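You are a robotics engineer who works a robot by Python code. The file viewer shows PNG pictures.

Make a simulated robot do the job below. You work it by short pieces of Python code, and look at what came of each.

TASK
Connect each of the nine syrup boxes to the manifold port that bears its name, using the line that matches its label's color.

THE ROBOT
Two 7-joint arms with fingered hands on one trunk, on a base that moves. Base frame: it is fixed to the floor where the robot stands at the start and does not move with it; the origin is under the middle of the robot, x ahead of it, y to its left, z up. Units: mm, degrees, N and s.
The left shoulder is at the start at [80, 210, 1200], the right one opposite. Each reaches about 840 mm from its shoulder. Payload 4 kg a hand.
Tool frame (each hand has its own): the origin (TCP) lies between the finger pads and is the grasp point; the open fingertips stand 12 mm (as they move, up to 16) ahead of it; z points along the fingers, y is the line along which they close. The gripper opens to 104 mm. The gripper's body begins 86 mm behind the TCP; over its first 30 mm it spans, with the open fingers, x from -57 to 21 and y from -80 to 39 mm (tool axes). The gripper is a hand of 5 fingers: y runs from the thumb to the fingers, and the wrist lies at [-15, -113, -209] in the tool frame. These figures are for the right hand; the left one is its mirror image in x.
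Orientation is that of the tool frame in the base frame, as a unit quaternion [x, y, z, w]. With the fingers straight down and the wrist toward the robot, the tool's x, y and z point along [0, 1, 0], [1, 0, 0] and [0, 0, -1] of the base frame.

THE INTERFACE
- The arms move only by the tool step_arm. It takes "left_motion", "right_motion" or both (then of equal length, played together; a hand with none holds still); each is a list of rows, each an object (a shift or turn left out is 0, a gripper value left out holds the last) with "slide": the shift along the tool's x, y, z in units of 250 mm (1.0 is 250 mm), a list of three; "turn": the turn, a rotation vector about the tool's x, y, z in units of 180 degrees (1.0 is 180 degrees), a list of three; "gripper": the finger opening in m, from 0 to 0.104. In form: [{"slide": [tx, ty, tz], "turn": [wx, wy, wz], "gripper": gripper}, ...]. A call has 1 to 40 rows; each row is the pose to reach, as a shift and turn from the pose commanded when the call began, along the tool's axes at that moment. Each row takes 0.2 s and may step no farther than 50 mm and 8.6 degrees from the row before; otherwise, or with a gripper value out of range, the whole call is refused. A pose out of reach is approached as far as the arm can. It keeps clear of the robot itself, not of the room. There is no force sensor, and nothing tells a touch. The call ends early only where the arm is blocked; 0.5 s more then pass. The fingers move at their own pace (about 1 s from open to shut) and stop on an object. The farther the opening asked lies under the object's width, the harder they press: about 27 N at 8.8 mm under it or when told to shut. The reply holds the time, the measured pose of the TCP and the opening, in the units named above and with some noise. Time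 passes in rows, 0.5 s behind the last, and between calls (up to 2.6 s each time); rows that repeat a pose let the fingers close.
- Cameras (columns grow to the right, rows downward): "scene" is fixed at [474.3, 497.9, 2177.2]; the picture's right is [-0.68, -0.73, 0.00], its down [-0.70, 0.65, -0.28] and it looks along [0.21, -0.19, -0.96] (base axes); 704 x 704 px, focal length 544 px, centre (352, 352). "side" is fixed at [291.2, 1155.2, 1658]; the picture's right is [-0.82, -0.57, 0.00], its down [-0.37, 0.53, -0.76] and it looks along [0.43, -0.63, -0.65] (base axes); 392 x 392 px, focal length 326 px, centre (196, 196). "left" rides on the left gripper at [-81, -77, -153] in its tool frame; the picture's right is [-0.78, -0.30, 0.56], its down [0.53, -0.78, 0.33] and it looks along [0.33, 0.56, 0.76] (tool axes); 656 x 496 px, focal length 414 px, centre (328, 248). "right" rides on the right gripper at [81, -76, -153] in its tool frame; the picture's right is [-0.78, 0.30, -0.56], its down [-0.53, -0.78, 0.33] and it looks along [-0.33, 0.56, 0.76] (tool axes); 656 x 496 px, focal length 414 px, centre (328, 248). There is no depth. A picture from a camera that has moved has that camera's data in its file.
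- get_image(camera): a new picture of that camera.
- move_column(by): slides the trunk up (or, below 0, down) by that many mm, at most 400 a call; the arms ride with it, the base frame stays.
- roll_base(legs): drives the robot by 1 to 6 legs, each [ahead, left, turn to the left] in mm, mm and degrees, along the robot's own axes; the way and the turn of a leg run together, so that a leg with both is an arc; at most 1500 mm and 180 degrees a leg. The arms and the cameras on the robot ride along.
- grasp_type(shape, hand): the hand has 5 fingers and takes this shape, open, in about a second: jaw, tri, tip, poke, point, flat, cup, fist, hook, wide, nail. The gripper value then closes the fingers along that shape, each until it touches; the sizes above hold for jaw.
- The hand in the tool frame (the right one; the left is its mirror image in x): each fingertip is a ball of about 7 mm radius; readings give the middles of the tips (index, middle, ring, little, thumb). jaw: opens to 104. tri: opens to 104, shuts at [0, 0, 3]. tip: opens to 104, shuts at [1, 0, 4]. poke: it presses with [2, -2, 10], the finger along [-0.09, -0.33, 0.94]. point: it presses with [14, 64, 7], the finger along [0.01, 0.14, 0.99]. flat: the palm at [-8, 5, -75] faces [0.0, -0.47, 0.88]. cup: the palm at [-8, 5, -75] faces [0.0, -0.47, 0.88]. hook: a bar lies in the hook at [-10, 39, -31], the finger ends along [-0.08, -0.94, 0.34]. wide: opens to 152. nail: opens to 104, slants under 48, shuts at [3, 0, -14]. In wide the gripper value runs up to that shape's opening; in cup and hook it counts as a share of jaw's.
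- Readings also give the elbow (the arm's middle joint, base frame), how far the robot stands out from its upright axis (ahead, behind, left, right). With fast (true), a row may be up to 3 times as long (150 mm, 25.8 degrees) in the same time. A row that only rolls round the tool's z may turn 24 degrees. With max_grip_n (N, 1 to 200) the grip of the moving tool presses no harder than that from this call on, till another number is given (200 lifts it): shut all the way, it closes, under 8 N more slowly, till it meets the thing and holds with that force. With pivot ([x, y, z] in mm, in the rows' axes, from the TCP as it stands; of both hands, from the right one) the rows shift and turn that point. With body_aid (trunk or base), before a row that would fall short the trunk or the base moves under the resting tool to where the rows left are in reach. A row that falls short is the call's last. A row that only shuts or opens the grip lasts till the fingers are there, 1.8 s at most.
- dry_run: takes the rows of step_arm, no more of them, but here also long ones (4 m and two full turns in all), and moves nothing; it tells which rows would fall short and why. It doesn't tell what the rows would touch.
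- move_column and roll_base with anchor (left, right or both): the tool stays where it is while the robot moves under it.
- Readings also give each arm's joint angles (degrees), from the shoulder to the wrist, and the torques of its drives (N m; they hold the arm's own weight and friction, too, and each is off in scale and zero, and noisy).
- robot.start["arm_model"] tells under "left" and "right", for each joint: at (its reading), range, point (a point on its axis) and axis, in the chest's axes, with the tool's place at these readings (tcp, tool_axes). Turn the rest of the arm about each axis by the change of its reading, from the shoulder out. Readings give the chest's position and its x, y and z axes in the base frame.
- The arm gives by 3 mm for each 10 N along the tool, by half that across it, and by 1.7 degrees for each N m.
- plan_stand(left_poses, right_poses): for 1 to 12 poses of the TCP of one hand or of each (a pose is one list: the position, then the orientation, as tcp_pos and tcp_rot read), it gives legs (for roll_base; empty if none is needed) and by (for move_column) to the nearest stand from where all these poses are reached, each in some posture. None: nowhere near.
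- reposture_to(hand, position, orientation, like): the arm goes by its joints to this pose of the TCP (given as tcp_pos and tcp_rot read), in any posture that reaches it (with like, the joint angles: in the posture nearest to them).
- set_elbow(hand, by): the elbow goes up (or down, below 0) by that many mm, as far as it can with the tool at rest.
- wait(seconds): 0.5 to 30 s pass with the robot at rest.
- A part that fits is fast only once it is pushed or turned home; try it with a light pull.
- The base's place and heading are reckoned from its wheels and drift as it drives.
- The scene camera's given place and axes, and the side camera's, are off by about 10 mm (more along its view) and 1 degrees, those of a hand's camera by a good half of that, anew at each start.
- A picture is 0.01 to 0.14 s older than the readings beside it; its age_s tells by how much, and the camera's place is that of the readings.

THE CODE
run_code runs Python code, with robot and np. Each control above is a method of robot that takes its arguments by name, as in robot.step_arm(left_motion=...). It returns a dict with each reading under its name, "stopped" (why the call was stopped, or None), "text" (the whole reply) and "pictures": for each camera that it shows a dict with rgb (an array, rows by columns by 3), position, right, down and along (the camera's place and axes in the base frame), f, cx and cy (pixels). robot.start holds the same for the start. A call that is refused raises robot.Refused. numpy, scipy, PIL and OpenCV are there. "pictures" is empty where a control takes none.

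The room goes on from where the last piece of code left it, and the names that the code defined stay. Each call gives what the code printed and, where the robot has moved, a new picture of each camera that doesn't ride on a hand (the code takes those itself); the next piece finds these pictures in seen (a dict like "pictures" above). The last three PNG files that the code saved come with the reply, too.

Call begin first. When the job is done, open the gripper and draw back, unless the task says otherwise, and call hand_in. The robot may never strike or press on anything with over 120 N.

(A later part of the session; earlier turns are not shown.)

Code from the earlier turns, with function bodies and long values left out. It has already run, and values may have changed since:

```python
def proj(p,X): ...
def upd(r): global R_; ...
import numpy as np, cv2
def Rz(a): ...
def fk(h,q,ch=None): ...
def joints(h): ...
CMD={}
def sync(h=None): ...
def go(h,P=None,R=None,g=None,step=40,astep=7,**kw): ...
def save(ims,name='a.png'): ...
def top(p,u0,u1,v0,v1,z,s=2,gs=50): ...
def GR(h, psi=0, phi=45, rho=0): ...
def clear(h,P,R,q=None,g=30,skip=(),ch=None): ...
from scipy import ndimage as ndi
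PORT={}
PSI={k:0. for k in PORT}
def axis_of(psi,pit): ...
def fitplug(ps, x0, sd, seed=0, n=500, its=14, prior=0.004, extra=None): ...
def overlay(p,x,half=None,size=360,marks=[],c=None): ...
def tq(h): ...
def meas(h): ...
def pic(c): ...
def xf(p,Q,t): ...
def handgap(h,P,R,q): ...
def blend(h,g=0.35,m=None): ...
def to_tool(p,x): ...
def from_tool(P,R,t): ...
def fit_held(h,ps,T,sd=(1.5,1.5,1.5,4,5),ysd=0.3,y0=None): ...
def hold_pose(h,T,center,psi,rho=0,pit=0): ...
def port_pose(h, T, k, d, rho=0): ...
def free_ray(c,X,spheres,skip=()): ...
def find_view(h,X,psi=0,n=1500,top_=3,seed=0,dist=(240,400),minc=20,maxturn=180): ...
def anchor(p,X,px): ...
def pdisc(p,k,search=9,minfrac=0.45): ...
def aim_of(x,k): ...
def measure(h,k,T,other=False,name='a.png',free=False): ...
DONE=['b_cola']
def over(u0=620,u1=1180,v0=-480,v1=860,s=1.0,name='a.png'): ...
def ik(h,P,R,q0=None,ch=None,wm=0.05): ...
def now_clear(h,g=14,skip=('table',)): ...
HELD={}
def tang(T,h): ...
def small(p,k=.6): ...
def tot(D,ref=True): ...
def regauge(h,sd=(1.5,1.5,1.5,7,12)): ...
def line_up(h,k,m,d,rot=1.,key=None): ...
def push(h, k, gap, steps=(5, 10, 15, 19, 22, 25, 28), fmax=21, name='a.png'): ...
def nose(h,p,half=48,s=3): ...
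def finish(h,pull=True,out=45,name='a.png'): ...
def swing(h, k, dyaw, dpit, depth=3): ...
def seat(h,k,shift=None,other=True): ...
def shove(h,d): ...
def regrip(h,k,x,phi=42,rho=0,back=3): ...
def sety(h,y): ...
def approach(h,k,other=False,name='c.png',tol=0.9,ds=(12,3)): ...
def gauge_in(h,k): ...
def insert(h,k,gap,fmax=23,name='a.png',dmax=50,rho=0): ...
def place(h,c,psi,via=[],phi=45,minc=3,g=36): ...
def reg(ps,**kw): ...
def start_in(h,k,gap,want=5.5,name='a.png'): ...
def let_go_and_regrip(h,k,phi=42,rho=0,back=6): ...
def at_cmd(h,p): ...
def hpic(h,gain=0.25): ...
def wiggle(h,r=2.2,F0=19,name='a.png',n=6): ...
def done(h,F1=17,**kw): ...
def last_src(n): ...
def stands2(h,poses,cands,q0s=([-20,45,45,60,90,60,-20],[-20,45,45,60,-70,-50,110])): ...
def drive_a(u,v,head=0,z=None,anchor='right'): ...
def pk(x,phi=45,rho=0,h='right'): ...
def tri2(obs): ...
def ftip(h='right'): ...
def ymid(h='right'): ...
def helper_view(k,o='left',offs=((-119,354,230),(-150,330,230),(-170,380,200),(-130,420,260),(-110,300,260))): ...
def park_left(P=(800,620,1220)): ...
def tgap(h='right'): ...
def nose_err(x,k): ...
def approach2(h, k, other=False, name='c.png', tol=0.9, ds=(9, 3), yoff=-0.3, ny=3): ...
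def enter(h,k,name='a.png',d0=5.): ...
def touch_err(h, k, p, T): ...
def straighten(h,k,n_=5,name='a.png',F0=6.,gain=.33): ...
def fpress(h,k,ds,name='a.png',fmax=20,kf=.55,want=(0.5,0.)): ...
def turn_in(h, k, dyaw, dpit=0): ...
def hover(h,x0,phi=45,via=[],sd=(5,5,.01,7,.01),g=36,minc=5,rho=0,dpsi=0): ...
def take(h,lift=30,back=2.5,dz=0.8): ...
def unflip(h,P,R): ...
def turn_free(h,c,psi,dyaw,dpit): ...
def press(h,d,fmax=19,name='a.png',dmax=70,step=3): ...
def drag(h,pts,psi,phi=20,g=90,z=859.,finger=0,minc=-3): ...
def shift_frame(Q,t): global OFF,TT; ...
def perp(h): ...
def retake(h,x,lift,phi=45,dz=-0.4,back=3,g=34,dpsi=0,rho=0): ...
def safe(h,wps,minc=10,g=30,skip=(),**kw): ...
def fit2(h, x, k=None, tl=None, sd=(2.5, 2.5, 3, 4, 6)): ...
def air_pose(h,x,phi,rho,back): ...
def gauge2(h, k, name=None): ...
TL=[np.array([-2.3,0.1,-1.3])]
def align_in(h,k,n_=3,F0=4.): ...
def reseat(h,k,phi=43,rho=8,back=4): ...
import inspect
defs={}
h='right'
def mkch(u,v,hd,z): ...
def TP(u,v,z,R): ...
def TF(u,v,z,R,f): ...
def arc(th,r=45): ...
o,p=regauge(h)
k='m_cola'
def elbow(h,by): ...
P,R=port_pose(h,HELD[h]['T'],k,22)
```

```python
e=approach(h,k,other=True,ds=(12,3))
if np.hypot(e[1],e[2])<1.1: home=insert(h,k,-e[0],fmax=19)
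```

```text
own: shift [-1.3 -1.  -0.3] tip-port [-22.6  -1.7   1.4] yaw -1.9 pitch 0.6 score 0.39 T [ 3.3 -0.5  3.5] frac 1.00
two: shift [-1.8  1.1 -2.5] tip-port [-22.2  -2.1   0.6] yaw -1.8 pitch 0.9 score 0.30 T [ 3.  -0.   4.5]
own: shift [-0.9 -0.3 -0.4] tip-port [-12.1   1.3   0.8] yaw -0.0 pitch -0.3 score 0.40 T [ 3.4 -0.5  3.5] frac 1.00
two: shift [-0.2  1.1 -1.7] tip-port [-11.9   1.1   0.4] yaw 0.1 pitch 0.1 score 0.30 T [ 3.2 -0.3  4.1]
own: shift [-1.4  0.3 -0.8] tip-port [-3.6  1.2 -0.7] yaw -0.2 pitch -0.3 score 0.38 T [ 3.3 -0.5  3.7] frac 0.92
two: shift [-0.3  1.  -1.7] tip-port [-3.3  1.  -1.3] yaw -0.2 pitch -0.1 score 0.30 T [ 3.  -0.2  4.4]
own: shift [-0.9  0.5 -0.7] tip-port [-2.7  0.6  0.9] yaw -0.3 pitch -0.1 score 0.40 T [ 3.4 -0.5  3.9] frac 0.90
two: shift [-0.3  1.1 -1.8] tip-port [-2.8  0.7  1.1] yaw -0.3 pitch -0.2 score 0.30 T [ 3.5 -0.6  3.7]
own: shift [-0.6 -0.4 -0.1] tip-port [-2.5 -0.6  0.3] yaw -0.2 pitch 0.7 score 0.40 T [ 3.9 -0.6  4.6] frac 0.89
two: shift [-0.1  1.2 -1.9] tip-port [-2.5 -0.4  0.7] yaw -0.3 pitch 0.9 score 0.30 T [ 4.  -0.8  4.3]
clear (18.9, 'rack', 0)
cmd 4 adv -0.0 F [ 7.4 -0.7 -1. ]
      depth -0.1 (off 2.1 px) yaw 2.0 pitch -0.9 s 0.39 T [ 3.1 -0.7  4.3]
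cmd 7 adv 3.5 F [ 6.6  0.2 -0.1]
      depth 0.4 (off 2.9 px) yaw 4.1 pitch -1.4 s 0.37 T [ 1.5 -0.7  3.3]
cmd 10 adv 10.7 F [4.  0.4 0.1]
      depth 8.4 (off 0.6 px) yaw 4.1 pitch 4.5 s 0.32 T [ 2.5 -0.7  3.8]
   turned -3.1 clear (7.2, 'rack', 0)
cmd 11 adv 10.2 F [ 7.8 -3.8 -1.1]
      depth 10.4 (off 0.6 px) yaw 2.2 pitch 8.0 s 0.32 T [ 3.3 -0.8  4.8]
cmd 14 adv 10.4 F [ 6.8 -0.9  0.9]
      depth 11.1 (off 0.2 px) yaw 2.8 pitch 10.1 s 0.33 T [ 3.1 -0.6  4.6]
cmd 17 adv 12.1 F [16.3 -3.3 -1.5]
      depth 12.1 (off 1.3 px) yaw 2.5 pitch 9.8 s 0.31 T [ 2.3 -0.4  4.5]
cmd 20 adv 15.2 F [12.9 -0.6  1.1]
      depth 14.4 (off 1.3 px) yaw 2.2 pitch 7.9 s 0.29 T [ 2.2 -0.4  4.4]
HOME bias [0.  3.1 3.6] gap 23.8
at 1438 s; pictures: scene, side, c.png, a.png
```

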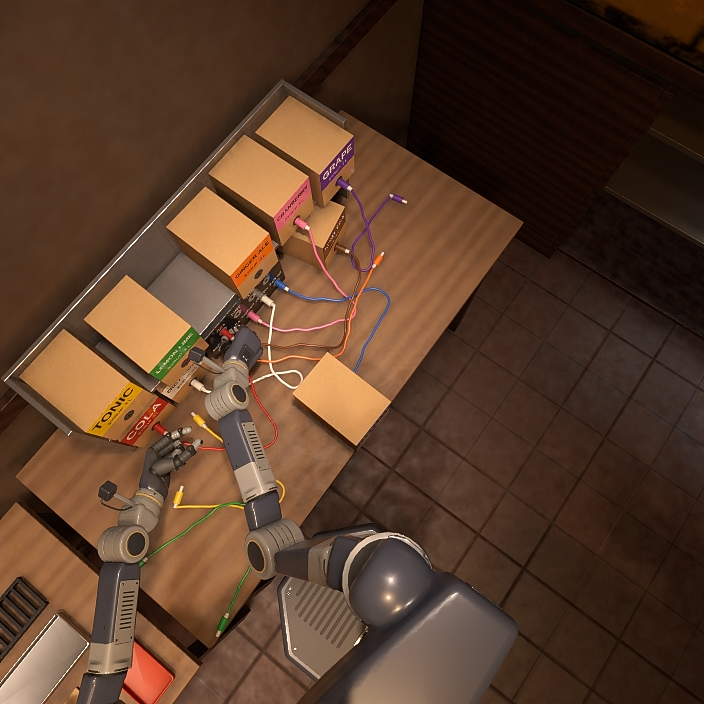

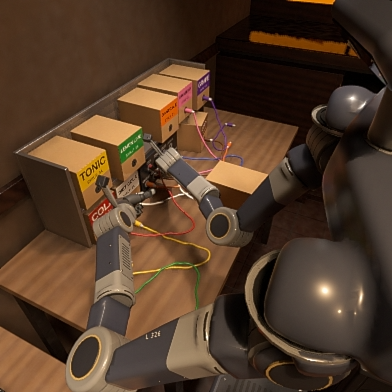

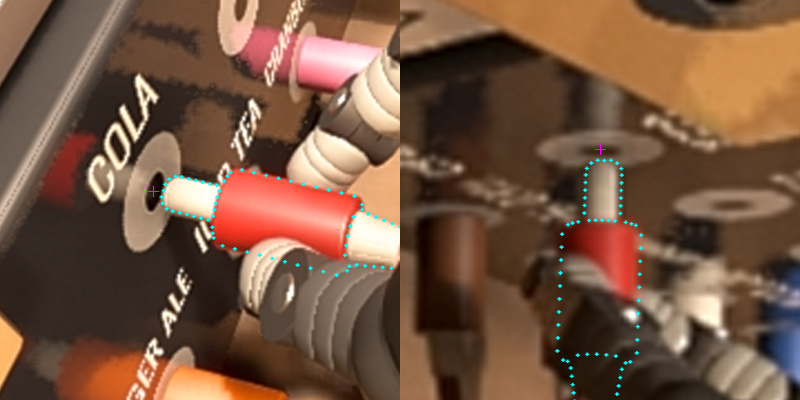

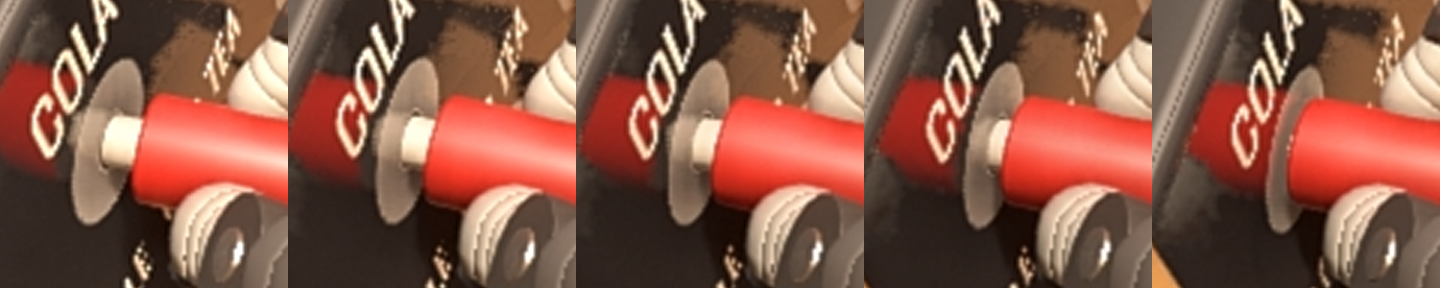

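```python
done(h);print(DONE)
```

```text
cmd 21.8 adv 16.1 F [9.6 0.7 1.9]
      depth 15.9 (off 1.1 px) yaw 2.0 pitch 6.9 s 0.28 T [ 2.2 -0.5  4.2]
eased [3.2 1.3 1.3] adv 16.3
pull [-2.6  1.2  1.8] adv 13.7
['b_cola', 'm_cran', 'b_cran', 'b_diet', 'm_diet', 'm_sour', 'b_tea', 'm_tea', 'b_grape', 'm_ginger', 'm_cola']
at 1443 s; pictures: scene, side, a.png
```

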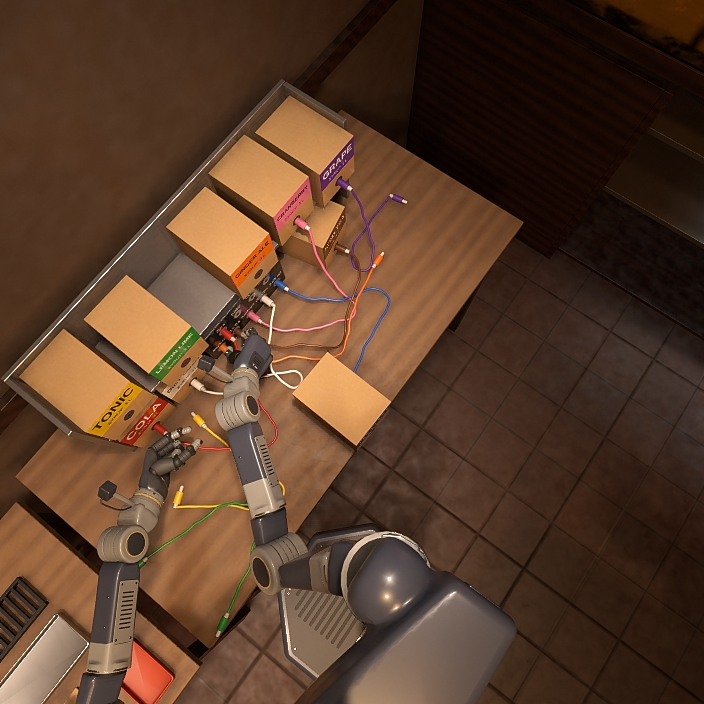

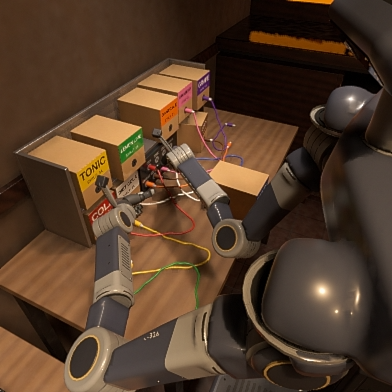

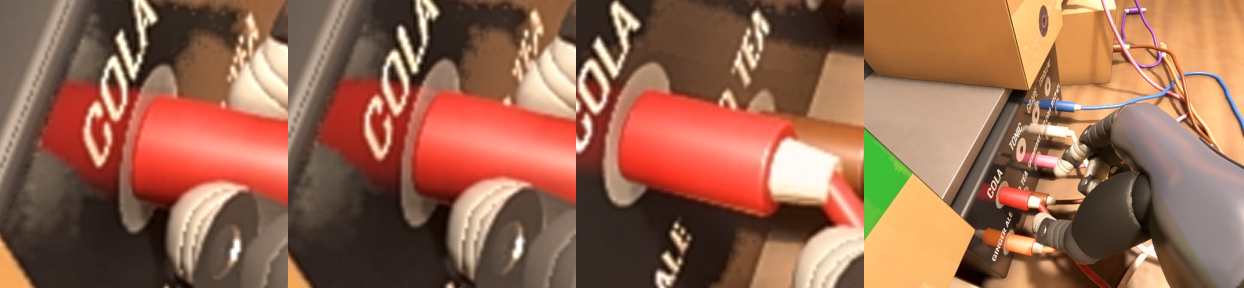

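```python
park_left((800,860,1200))
R=GR(h,0,42)
safe(h,[(CMD[h][0]+[-35,10,40],CMD[h][1]),(np.array([930,500,1000.]),R)],minc=10);blend(h,.6);print(joints(h))
p=hpic(h);ps=pic('scene')
save([p],'a.png');save([top(ps,620,1080,250,860,858,s=2)],'c.png')
```

```text
check left clear (87.4, 'wallL', 11, array([ 906. ,  529.4, 1057.1])) margin 30 ikerr 0.0 qend [ 73.5  55.1 -58.2 101.  106.9 -84.7  63.7]
check right clear (45.6, 'lemon', 2, array([977.8, 283. , 995.5])) margin 32 ikerr 0.0 qend [-49.8  23.4  33.3  92.4 120.1  83.3 -67.1]
[-71.1  35.4  67.3  93.2 106.3  68.6 -73.6]
at 1449 s; pictures: scene, side, a.png, c.png
```

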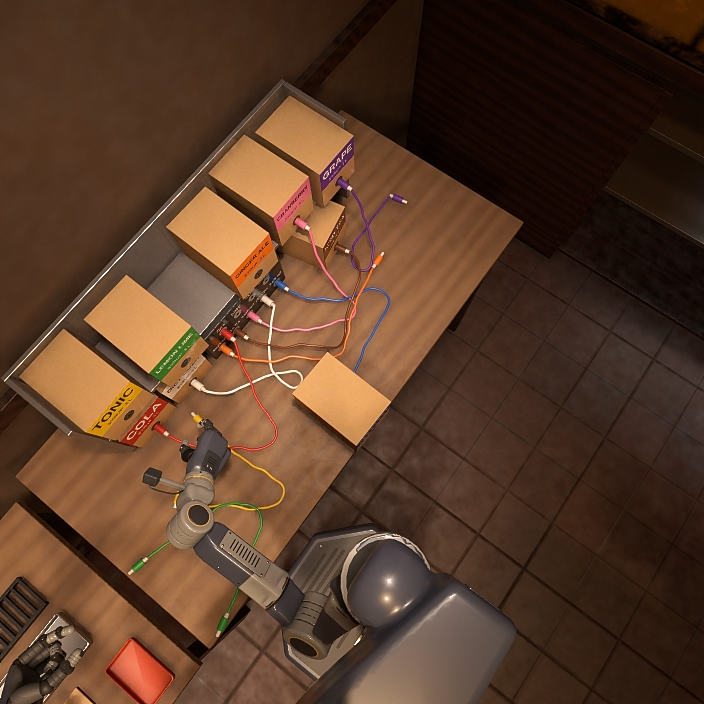

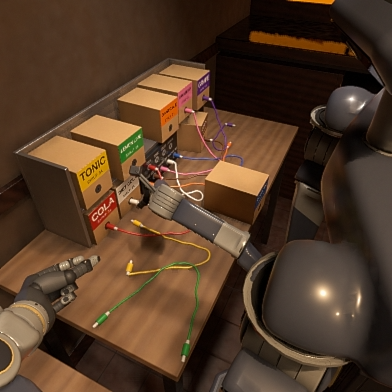

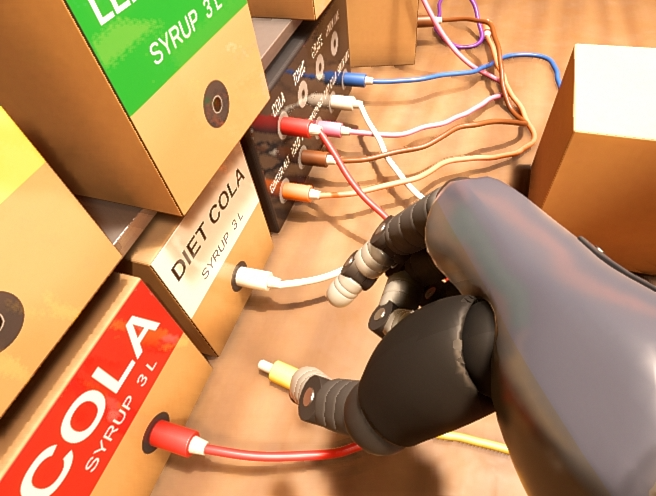

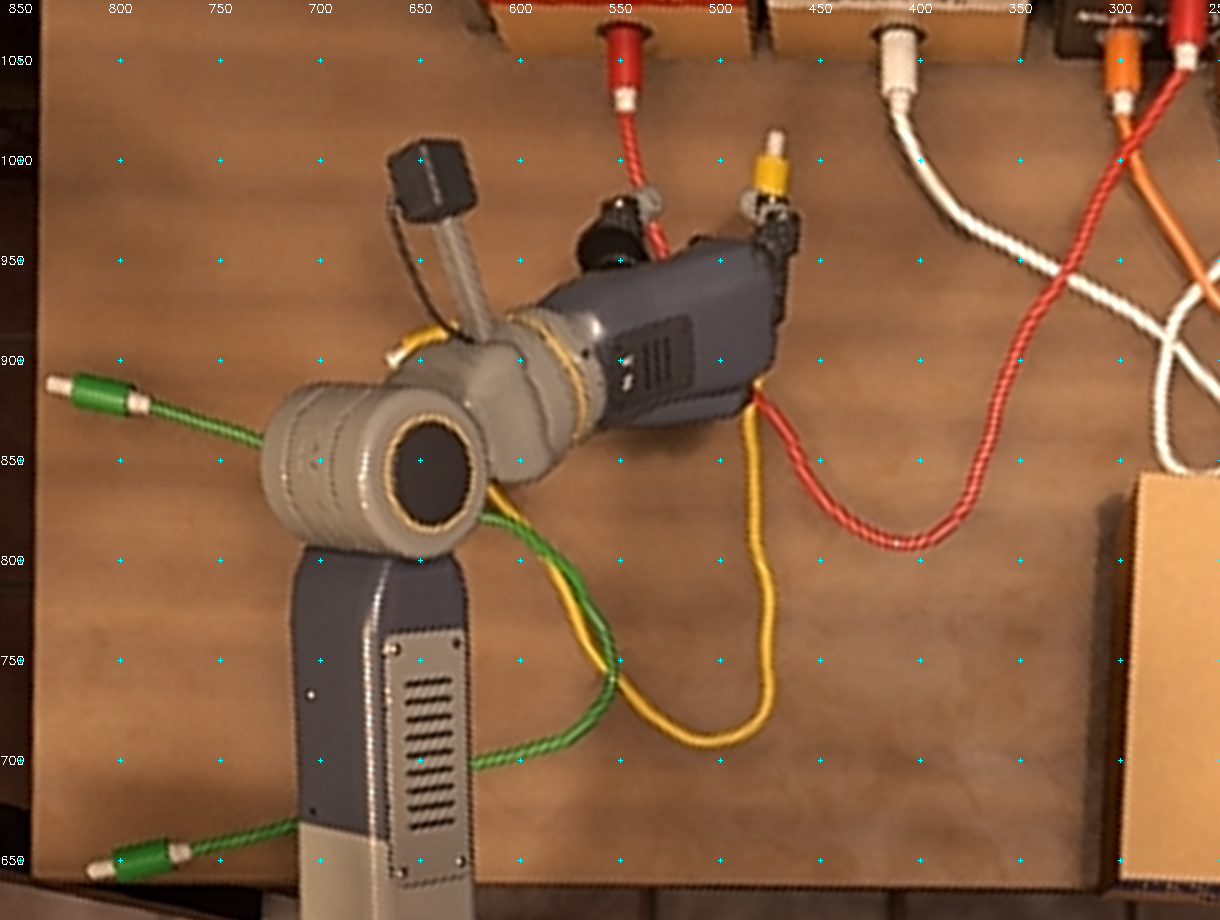

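```python
ok=hover(h,(988,474,858,-5),45,g=32);print(ok,joints(h))
```

```text
check right clear (35.2, 'table', 1, array([963.3, 476.2, 901.4])) margin 41 ikerr 0.0 qend [-55.4  27.8  54.6  71.4 106.1  63.  -49.3]
check right clear (13.2, 'table', 1, array([976.3, 474.8, 879.4])) margin 54 ikerr 0.0 qend [-52.8  33.9  59.7  61.5  95.8  60.1 -41.7]
hover [985.  473.9 858.   -8.8  -0. ] 0.34 [983.1 475.7 858.   -8.9   0. ] 0.31 clear (59.3, 'rack', 2)
True [-54.3  35.9  63.9  61.3  92.5  58.8 -41.6]
at 1451 s; pictures: scene, side, a.png
```

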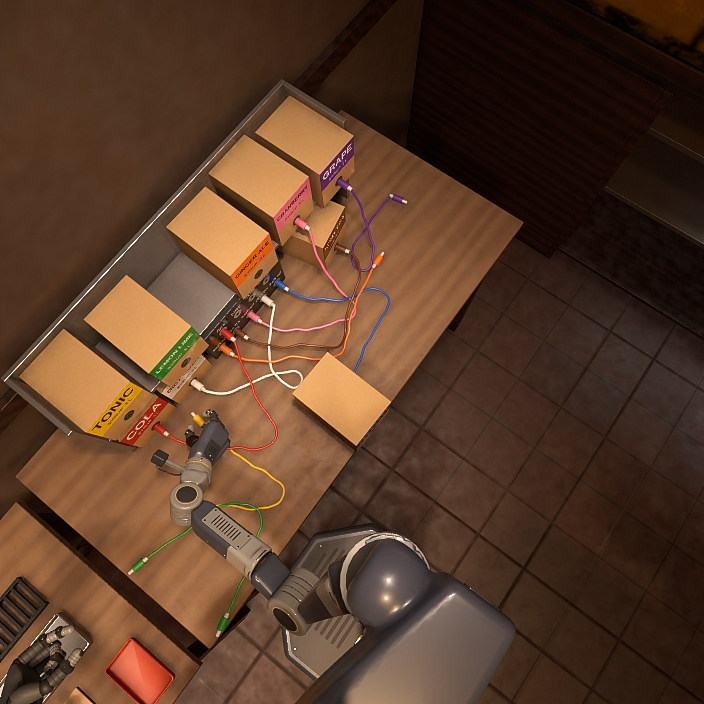

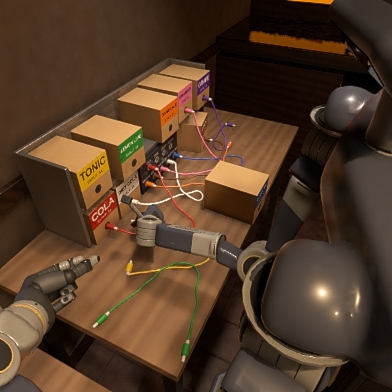

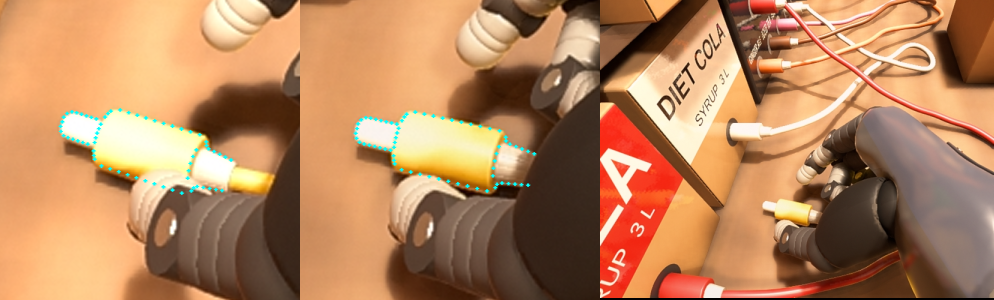

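```python
take(h,lift=20,back=3,dz=0.4);print('perp',perp(h),ftip())
```

```text
down [0.  0.3 1.4] [-1.4  0.7 -0.8]
shut gap 35.6 (array([-0.1, 16.8,  3.7]), array([  1.1, -18.8,   2.9]), 22.3)
   up, gap 27.0
y raw 0.2 tips -0.5 gap 25.6 (array([ 1. , 12.3,  4. ]), array([  1. , -13.3,   3.3]), 8.8)
held T [ 2.  -0.4  4.5] (45.1, -3.5) score 0.3
perp -0.09120613308039233 (array([ 1. , 12.3,  4. ]), array([  1. , -13.3,   3.3]), 8.8)
at 1455 s; pictures: scene, side, a.png
```

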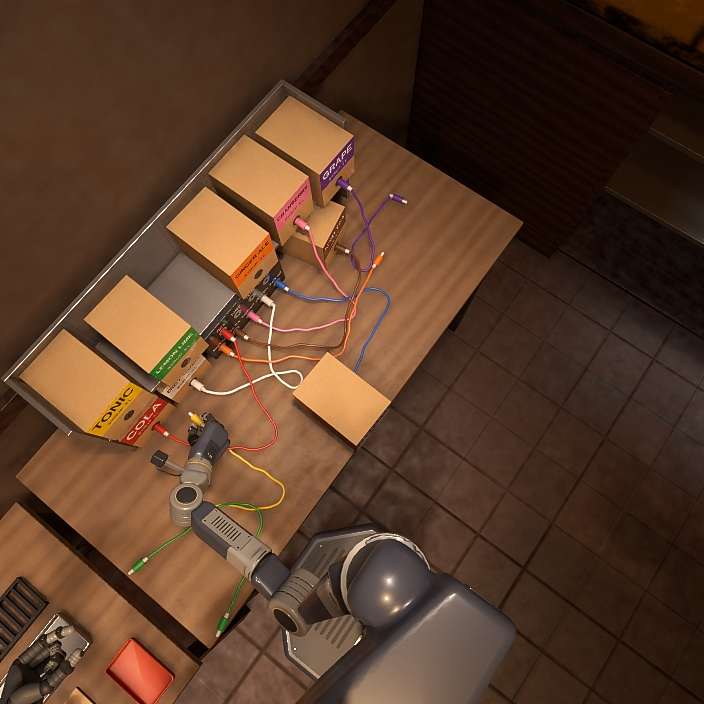

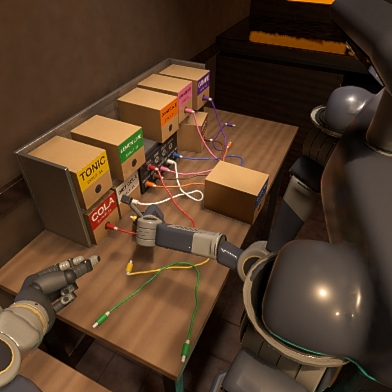

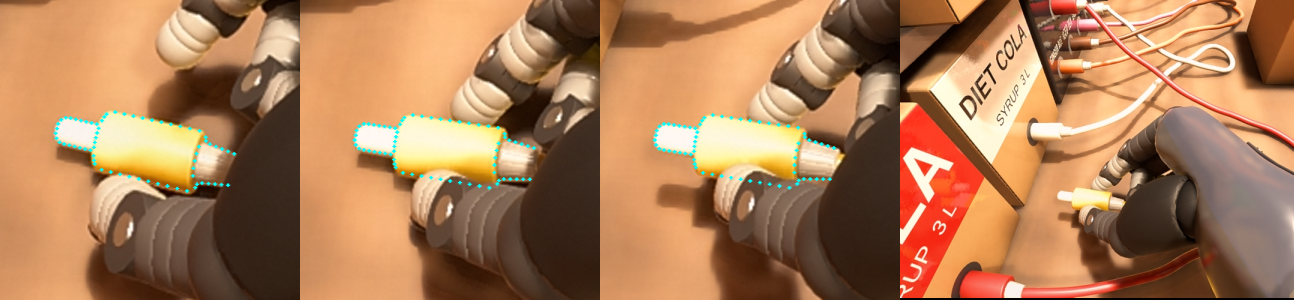

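```python
k='m_tonic';ims=[]
for P,psi in [((955,440,925),-10),((950,350,960),-8),((955,250,962),-3)]:
    safe(h,[(np.array(P,float),GR(h,psi,45))],g=14,step=12,astep=4,minc=10);blend(h,.3)
    o,p=regauge(h);ims.append(o);print('gap %.1f perp %.1f'%(tgap(h),perp(h)),joints(h))
save(ims+[small(p)],'b.png')
```

```text
check right clear (36.8, 'table', 1, array([966. , 458.2, 903. ])) margin 50 ikerr 0.0 qend [-55.3  29.2  58.6  76.4 105.5  64.9 -53.1]
gauge T [ 2.2 -0.3  3. ] (40.3, -5.3) score 0.28 w 8.8 x [958.9 439.9 924.6  -4.5   4.7]
gap 26.1 perp -1.5 [-60.   33.3  68.6  77.  100.4  60.  -54.6]
check right clear (47.6, 'sour', 12, array([950., 350., 960.])) margin 45 ikerr 0.0 qend [-45.5  25.4  58.7  87.6 119.1  59.7 -72.5]
gauge T [ 2.9 -0.1  2.4] (33.8, -7.9) score 0.26 w 8.8 x [953.2 348.5 960.1  -0.   11.2]
gap 24.4 perp -2.2 [-52.4  31.4  71.7  88.1 113.4  53.4 -75.5]
check right clear (25.4, 'sour', 14, array([953.2, 283. , 961.2])) margin 26 ikerr 0.0 qend [-26.7  26.8  59.1  86.9 137.7  47.8 -98. ]
gauge T [ 2.7 -0.2  3. ] (29.1, -3.0) score 0.32 w 8.4 x [959.2 250.5 962.6   0.2  15.8]
gap 23.7 perp -1.2 [ -32.2   31.6   69.4   87.5  135.8   44.2 -103.6]
at 1463 s; pictures: scene, side, b.png
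```

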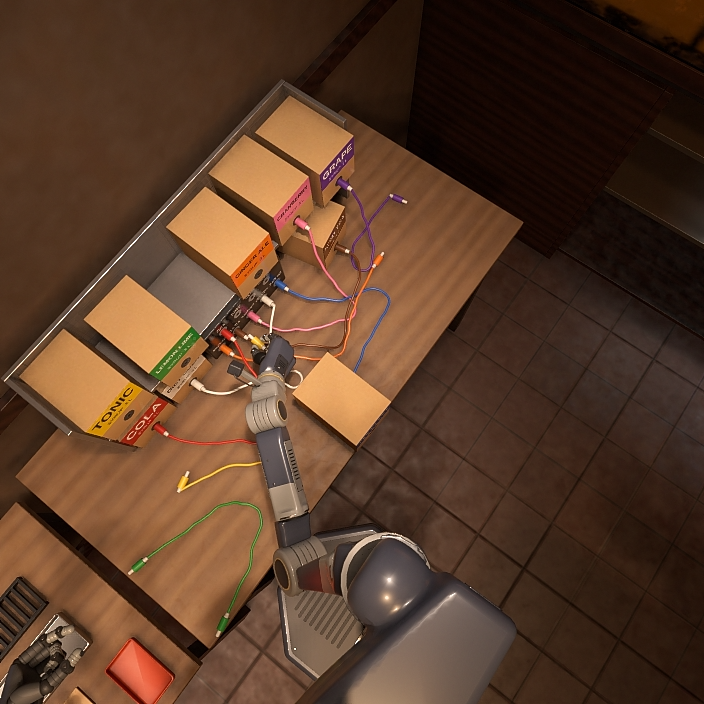

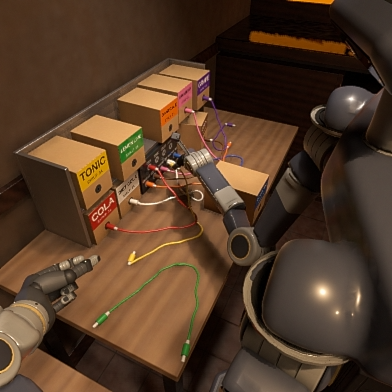

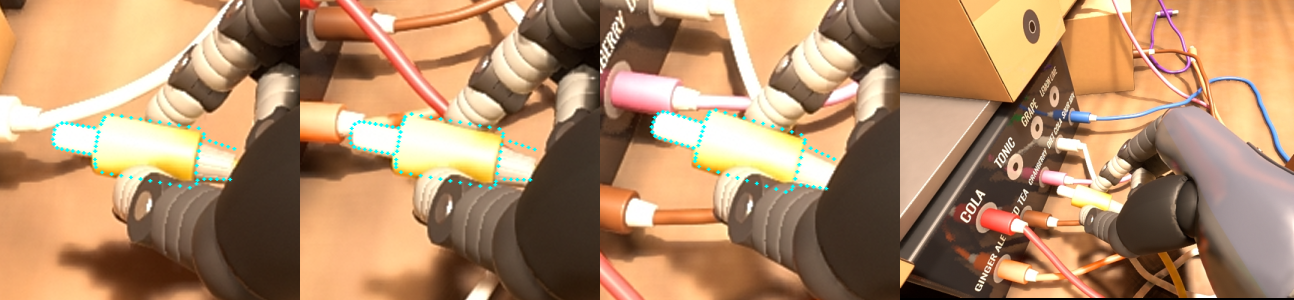

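```python
T=HELD[h]['T']
for rho in(-8,0,6,12,18,25):
    out=[]
    for d in(22,0,-17):
        P,R=port_pose(h,T,k,d,rho);q,e,m=ik(h,P,R);out.append((clear(h,P,R,q,14,skip=('rack',)),round(m)))
    print(rho,out)
```

```text
-8 [((9.8, 'lemon', 18), 52), ((-12.0, 'lemon', 18), 55), ((-28.2, 'lemon', 19), 51)]
0 [((14.7, 'lemon', 19), 43), ((-2.0, 'lemon', 19), 47), ((-5.3, 'lemon', 19), 49)]
6 [((28.4, 'lemon', 19), 38), ((17.9, 'lemon', 19), 41), ((15.6, 'ginger', 5), 44)]
12 [((46.9, 'lemon', 19), 34), ((31.1, 'ginger', 5), 37), ((15.5, 'ginger', 11), 39)]
18 [((38.0, 'ginger', 18), 30), ((26.0, 'ginger', 18), 33), ((15.3, 'ginger', 11), 35)]
25 [((23.6, 'ginger', 18), 28), ((6.0, 'ginger', 18), 30), ((-0.9, 'ginger', 18), 32)]
at 1463 s; pictures: none, as the robot has not moved
```

```python
P,R=port_pose(h,T,k,24,12)
safe(h,[(P+[-8,0,5],R),(P,R)],g=14,step=8,astep=3,minc=10);blend(h,.5);print(joints(h))
o,p=regauge(h);print('gap %.1f perp %.1f'%(tgap(h),perp(h)))
print(helper_view(k))
sety(h,ymid(h)-.3);m=measure(h,k,HELD[h]['T'],True,'c.png');print(tang(m['T'],h),tgap(h))
```

```text
check right clear (39.4, 'rack', 0, array([994.2, 220.3, 944.9])) margin 28 ikerr 0.0 qend [  -6.9   48.7   56.1   65.3  133.2   60.8 -113.7]
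[  -9.1   51.2   62.4   66.1  130.1   58.9 -116.6]
gauge T [ 2.4 -0.1  4.1] (30.4, -0.4) score 0.34 w 8.4 x [998.8 220.1 942.5  -2.9  -1.7]
gap 23.7 perp -0.0
check left clear (68.0, 'lemon', 5, array([ 915.4,  443.7, 1037.8])) margin 33 ikerr 0.0 qend [ -0.6  52.6 -64.5  60.9  73.2 -32.9  80.9]
True
own: shift [-1.5 -1.3 -0.2] tip-port [-25.2  -4.7   0.9] yaw -6.3 pitch 2.4 score 0.30 T [ 2.5 -0.9  2.6] frac 0.98
two: shift [ 0.2  1.3 -1.9] tip-port [-25.3  -4.4   2.1] yaw -6.1 pitch 2.8 score 0.29 T [ 2.8 -1.3  1.8]
(25.6, 2.7) 24.9
at 1470 s; pictures: scene, side, c.png
```

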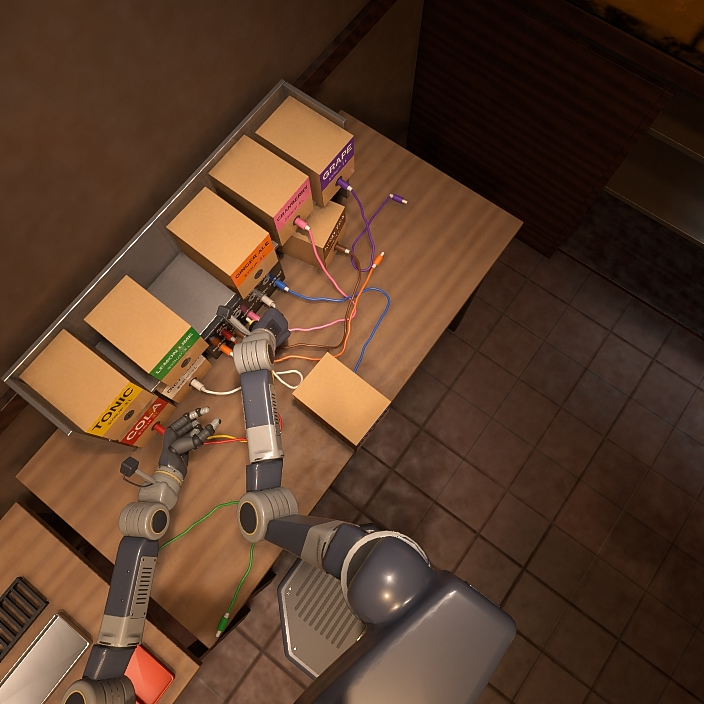

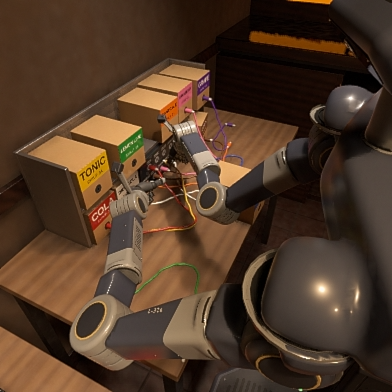

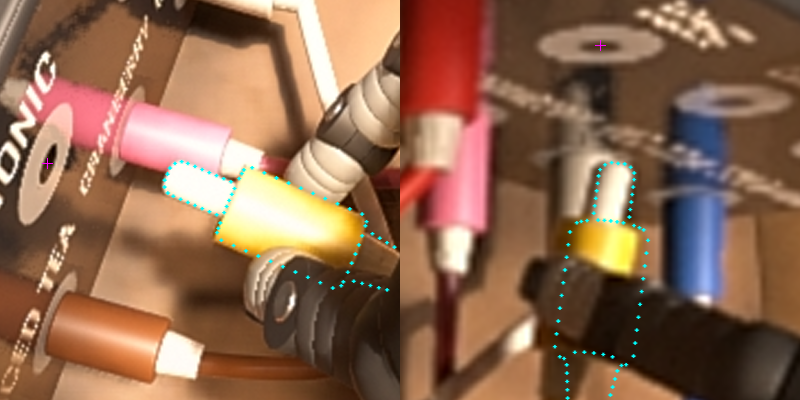

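```python
x=m['x2'];HELD[h]['T']=m['T']
Q=Rz(5);P,R=CMD[h];c=x[:3];print(clear(h,c+Q@(P-c)+[40,3,0],Q@R,None,14,skip=('rack',)))
turn_free(h,x,PSI[k],5,-1)
e=approach2(h,k,other=True,ds=(10,3));print(e,HELD[h]['m']['xx'])
```

```text
(13.5, 'ginger', 11)
check right clear (37.4, 'rack', 0, array([994.9, 219.2, 944.5])) margin 29 ikerr 0.0 qend [  -7.    50.2   59.8   65.7  134.8   59.8 -122.7]
own: shift [-1.2 -0.  -0.3] tip-port [-24.4  -3.2   2.8] yaw -6.4 pitch 6.6 score 0.33 T [ 3.  -0.3  2.3] frac 1.00
two: shift [ 0.2  1.4 -2. ] tip-port [-25.2  -2.3   7.3] yaw -7.0 pitch 8.7 score 0.31 T [ 4.  -2.2 -0.8]
own: shift [-2.2  0.4 -0.6] tip-port [-11.1  -2.   -4.9] yaw -10.0 pitch 7.4 score 0.36 T [ 2.4 -0.5  2.9] frac 0.83
two: shift [ 0.3  1.4 -1.9] tip-port [-11.7  -0.8  -0. ] yaw -9.7 pitch 7.5 score 0.32 T [ 3.9 -2.5 -1.5]
   nose [-11.6  -0.2  -0.5] gap 25.2 (17.8, 10.0)
Traceback (most recent call last):
  File "code270", line 4, in <module>
    e=approach2(h,k,other=True,ds=(10,3));print(e,HELD[h]['m']['xx'])
RuntimeError: port not seen
at 1477 s; pictures: scene, side, c.png
```

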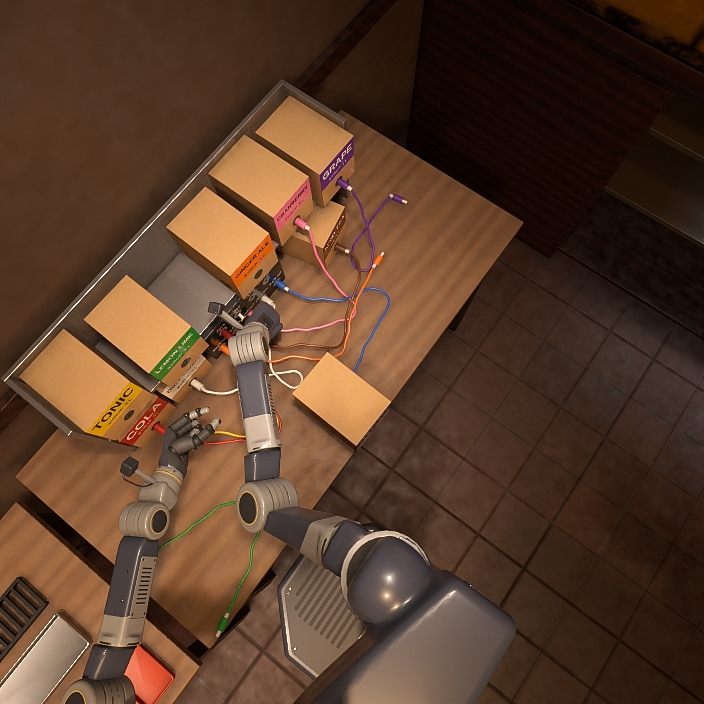

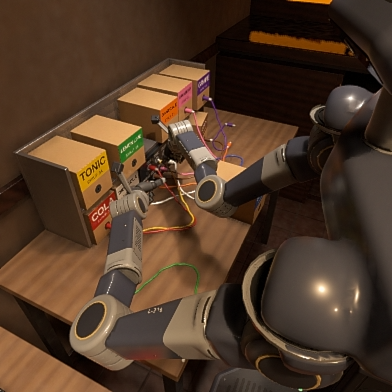

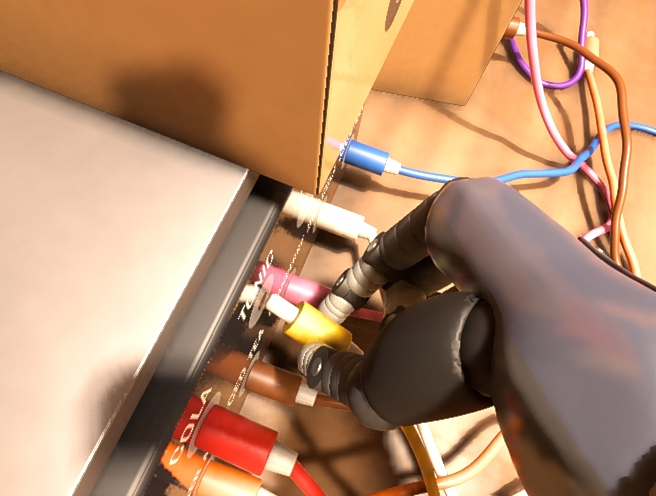

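```python
def meas2(h,k,t_own,name='c.png',sd=(2,2.5,3,4,5)):
    H=HELD[h];p=hpic(h);d=pdisc(p,k,search=5,minfrac=.3)
    if d is not None: q,t=anchor(p,PORT[k],d['px'])
    else: q=dict(p);t=np.array(t_own);q['position']=p['position']+t;q['tool']=(p['tool'][0]+t,p['tool'][1])
    x,s,T=fit_held(h,[q],H['T']);po=pic('left');do=pdisc(po,k,minfrac=.3)
    if do is not None: qo,TL[0]=anchor(po,PORT[k],do['px'])
    else: qo=dict(po);qo['position']=po['position']+TL[0]
    x2,s2=fitplug([q,qo],x,sd);e=nose_err(x2,k);print('own port',d is not None,t,'left',do is not None,'nose',e,'yaw %.1f pitch %.1f s %.2f'%(x2[3]-PSI[k],x2[4],s2),'T',to_tool(q,x2)[0],tang(T,h),'gap %.1f'%tgap(h))
    H['T']=T;H['m']=dict(x=x,x2=x2,xx=x2,T=T,p=q,t=t);H['e']=e;a=axis_of(PSI[k],0)
    save([overlay(q,x2,size=450,c=proj(q,x2[:3]+a*15),marks=[proj(q,PORT[k])]),overlay(qo,x2,size=450,c=proj(qo,x2[:3]+a*15),marks=[proj(qo,PORT[k])])],name);return e
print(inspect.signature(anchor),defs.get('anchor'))
e=meas2(h,k,[-2.2,0.4,-0.6]);print(now_clear(h),ftip())
```

```text
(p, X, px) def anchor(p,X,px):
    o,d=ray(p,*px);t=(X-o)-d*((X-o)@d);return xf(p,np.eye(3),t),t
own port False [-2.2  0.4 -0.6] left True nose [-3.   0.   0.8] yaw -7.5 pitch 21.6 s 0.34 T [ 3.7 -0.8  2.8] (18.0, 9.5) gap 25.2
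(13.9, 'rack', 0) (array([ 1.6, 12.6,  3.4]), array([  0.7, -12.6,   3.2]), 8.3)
at 1477 s; pictures: c.png
```

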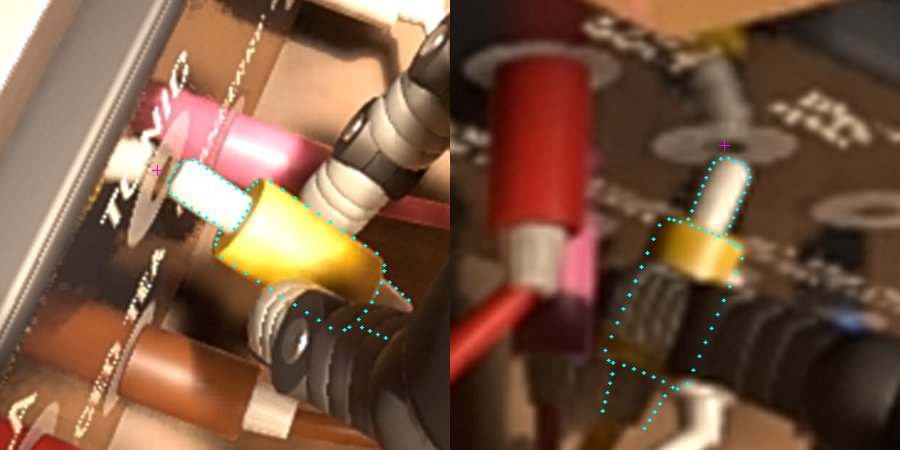

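```python
def ring(p,k,search=4.):
    # ring's middle by contrast across its outer edge; works at grazing views
    g=cv2.GaussianBlur(p['rgb'].astype(np.float32).mean(2),(0,0),.6);Q=Rz(PSI[k]);th=np.linspace(0,2*np.pi,72,endpoint=False)
    C=lambda r:proj(p,PORT[k]+(Q@np.array([0*th,r*np.cos(th),r*np.sin(th)])).T)
    U=C(13.);t_=np.roll(U,-1,0)-np.roll(U,1,0);N=np.c_[t_[:,1],-t_[:,0]];N/=np.linalg.norm(N,axis=1)[:,None];N*=np.sign(((U-U.mean(0))*N).sum(1))[:,None]
    s=search*p['f']/((PORT[k]-p['position'])@p['along']);best=(-1e9,)
    for dx in np.arange(-s,s,.25):
        for dy in np.arange(-s,s,.25):
            A=U+[dx,dy]-N*1.;B=U+[dx,dy]+N*1.;d=ndi.map_coordinates(g,[A[:,1],A[:,0]],order=1)-ndi.map_coordinates(g,[B[:,1],B[:,0]],order=1)
            sc=np.tanh(d*(1 if k[0]=='m' else -1)/20).mean()
            if sc>best[0]:best=(sc,dx,dy)
    return dict(px=proj(p,PORT[k])+np.array(best[1:]),sc=best[0])
def meas2(h,k,t_own=(0,0,0),name='c.png',sd=(2,2.5,3,4,6),x0=None,extra=None):
    H=HELD[h];p=hpic(h);q=xf(p,np.eye(3),np.array(t_own,float));d=ring(q,k,3)
    if d['sc']>.25: q,t=anchor(q,PORT[k],d['px']);t=t+t_own
    else: t=np.array(t_own)
    x,s,T=fit_held(h,[q],H['T'],sd=(1.5,1.5,1.5,6,8));po=pic('left');qo=xf(po,np.eye(3),TL[0]);do=ring(qo,k,3)
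    if do['sc']>.25: qo,tl=anchor(qo,PORT[k],do['px']);TL[0]=TL[0]+tl
    x2,s2=fitplug([q,qo],x,sd,extra=extra);e=nose_err(x2,k);print('rings %.2f %.2f'%(d['sc'],do['sc']),t,'nose',e,'yaw %.1f pitch %.1f s %.2f'%(x2[3]-PSI[k],x2[4],s2),'T',to_tool(q,x2)[0],tang(to_tool(q,x2),h),'gap %.1f'%tgap(h))
    H['T']=(T[0],to_tool(q,x2)[1]);H['m']=dict(x=x,x2=x2,xx=x2,T=T,p=q,t=t);H['e']=e;a=axis_of(PSI[k],0)
    H['im']=[overlay(q,x2,size=400,c=proj(q,x2[:3]+a*15),marks=[proj(q,PORT[k])]),overlay(qo,x2,size=400,c=proj(qo,x2[:3]+a*15),marks=[proj(qo,PORT[k])])];save(H['im'],name);return e
e=meas2(h,k,[-2.2,0.4,-0.6]);e=meas2(h,k,HELD[h]['m']['t'])
```

```text
rings 0.76 0.73 [-1.1 -0.9 -0.1] nose [-2.1 -1.4  0.3] yaw -6.9 pitch 23.9 s 0.37 T [ 3.1 -0.1  4.4] (2.4, 3.0) gap 25.2
rings 0.78 0.73 [-0.9 -0.8 -0.1] nose [-2.2 -1.3  0.3] yaw -6.2 pitch 26.1 s 0.37 T [3.1 0.3 5.1] (0.4, 1.9) gap 25.2
at 1477 s; pictures: c.png
```

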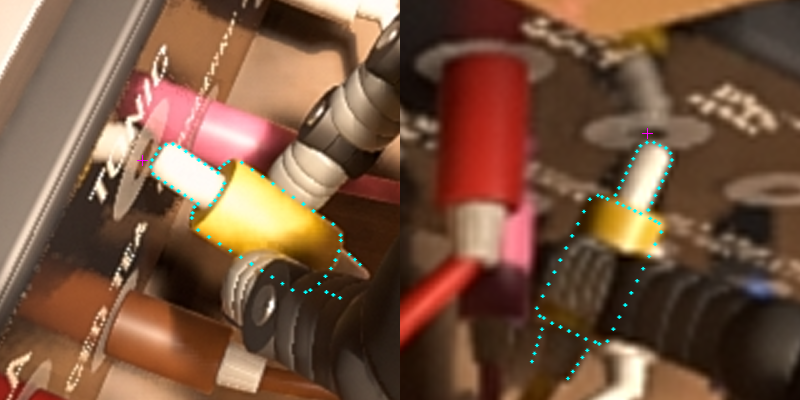

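```python
H=HELD[h];n=axis_of(PSI[k],0);Q=Rz(PSI[k])
go(h,CMD[h][0]+Q@np.array([0,1.3,-.5]),step=3);e=meas2(h,k,H['m']['t']);ims=[]
if np.hypot(e[1],e[2])<1.2:
    x=H['m']['xx'];gap=-e[0];off=Rz(-PSI[k])@(x[:3]-axis_of(x[3],x[4])*2.5-PORT[k]);off[0]=0;print('off',off)
    H.update(t0=tq(h),P0=CMD[h][0]+n*gap,M0=(meas(h)[0]+CMD[h][0])/2+n*gap,k=k,dep=2,bias=np.zeros(3));P0=H['P0'].copy()
    for f,d in((0,2.5),(0.1,4.5),(.35,5.)):
        H['P0']=P0-Q@off*f;F=shove(h,d);e=meas2(h,k,H['m']['t']);ims.append(np.vstack(H['im']))
        if F[0]>7:break
    save(ims,'b.png')
```

```text
rings 0.88 0.75 [-1.2 -1.1 -0.1] nose [-2.9  0.4  0.7] yaw -5.8 pitch 28.0 s 0.39 T [3.4 0.1 4.8] (-1.4, 1.1) gap 25.2
off [  0.    2.9 -12.1]
cmd 2.5 adv 2.4 F [ 1.8 -0.3 -0.6]
rings 0.71 0.76 [-1.1 -1.8  0.1] nose [ 2.3 -0.4  1.7] yaw -6.4 pitch 29.1 s 0.34 T [ 3.4 -0.   4.6] (-2.6, 1.4) gap 25.2
cmd 4.5 adv 3.5 F [ 7.2 -1.4 -0.5]
rings 0.70 0.79 [-1.8 -1.5 -0.1] nose [2.7 0.6 1.9] yaw -3.3 pitch 25.9 s 0.32 T [ 2.6 -0.3  4. ] (1.1, -0.6) gap 24.3
at 1482 s; pictures: scene, side, c.png, b.png
```

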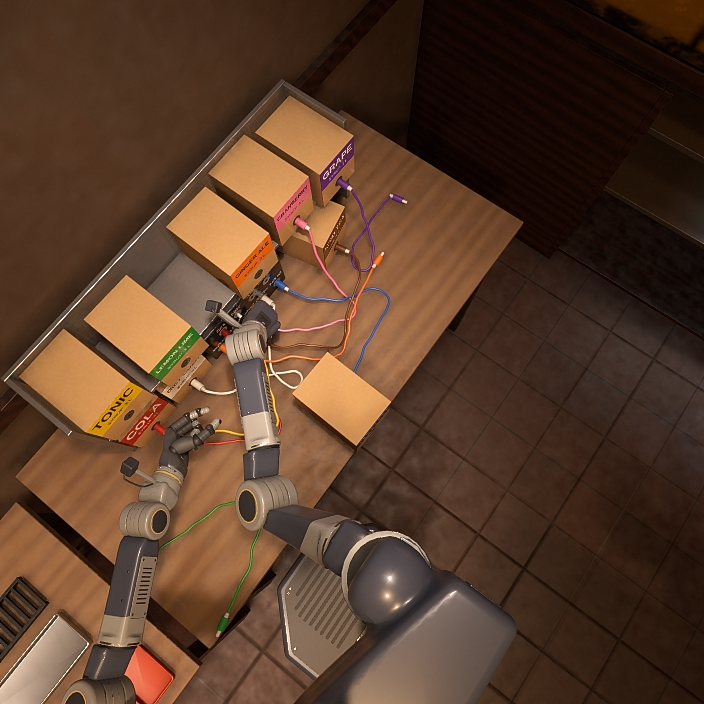

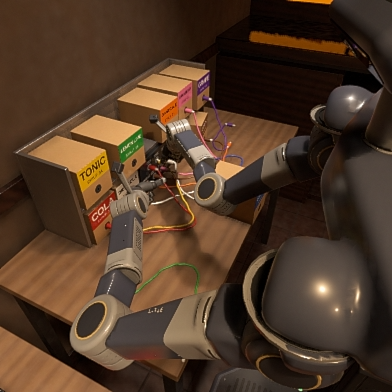

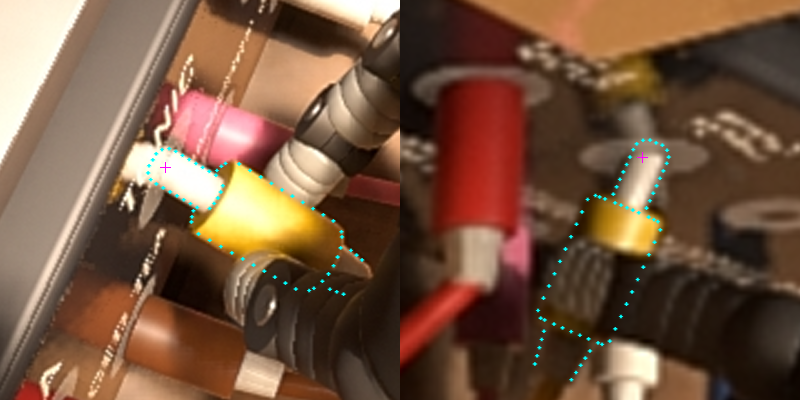

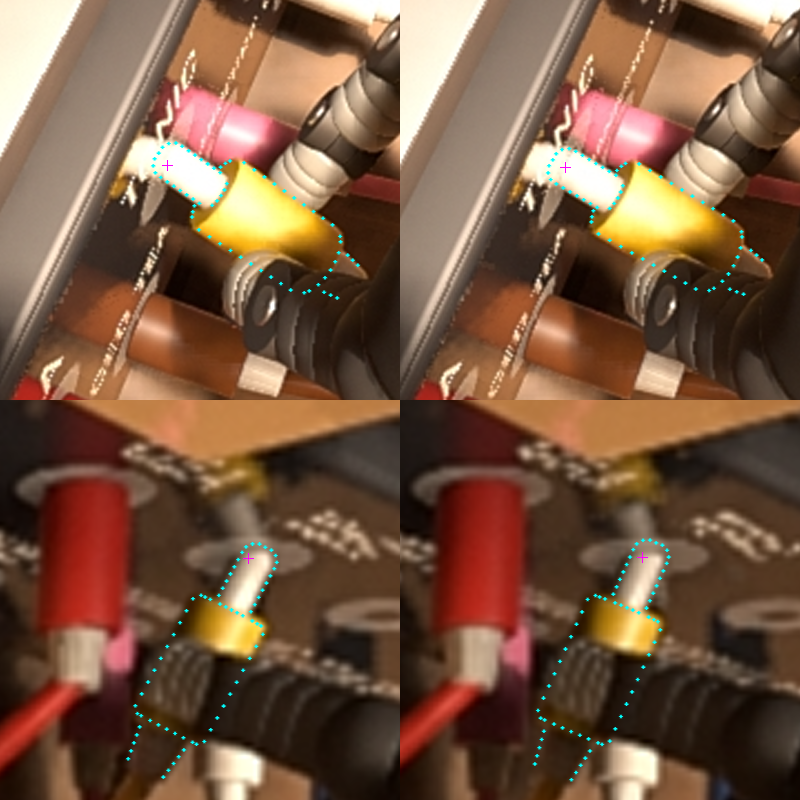

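```python
ims=[];d=H['d']
for f in(.35,.6,.85,1.05):
    d=round(d+np.clip((4-H['F'][0])/2.5,-1.2,1.2)-.3,1)
    H['P0']=P0-Q@off*f;F=shove(h,d);e=meas2(h,k,H['m']['t']);ims.append(np.vstack(H['im']))
    if F[0]>10 or e[2]>3.5:break
save(ims,'b.png')
```

```text
cmd 3.0 adv 1.9 F [3.  0.9 3.8]
rings 0.73 0.80 [-1.5 -1.1 -0.1] nose [2.5 0.3 1.2] yaw -2.0 pitch 22.4 s 0.31 T [2.2 0.4 5.1] (4.7, -1.0) gap 24.3
cmd 3.1 adv 3.3 F [4.5 1.8 5. ]
rings 0.72 0.79 [-1.6 -1.2 -0.1] nose [ 2.8 -0.2  1.3] yaw -0.4 pitch 17.5 s 0.29 T [1.3 0.9 6. ] (9.7, -1.4) gap 24.3
cmd 2.6 adv 2.0 F [5.3 0.9 6. ]
rings 0.70 0.79 [-1.4 -0.  -0.3] nose [3.  0.2 1.3] yaw -3.2 pitch 4.1 s 0.28 T [ 2.5 -0.5  2.6] (22.1, 3.9) gap 23.2
cmd 1.8 adv 1.6 F [5.6 0.2 5.4]
rings 0.72 0.81 [-1.2  0.2 -0.4] nose [3.7 0.5 1.9] yaw -1.6 pitch 4.3 s 0.29 T [2.5 0.3 4.8] (22.2, 2.3) gap 23.2
at 1485 s; pictures: scene, side, c.png, b.png
```

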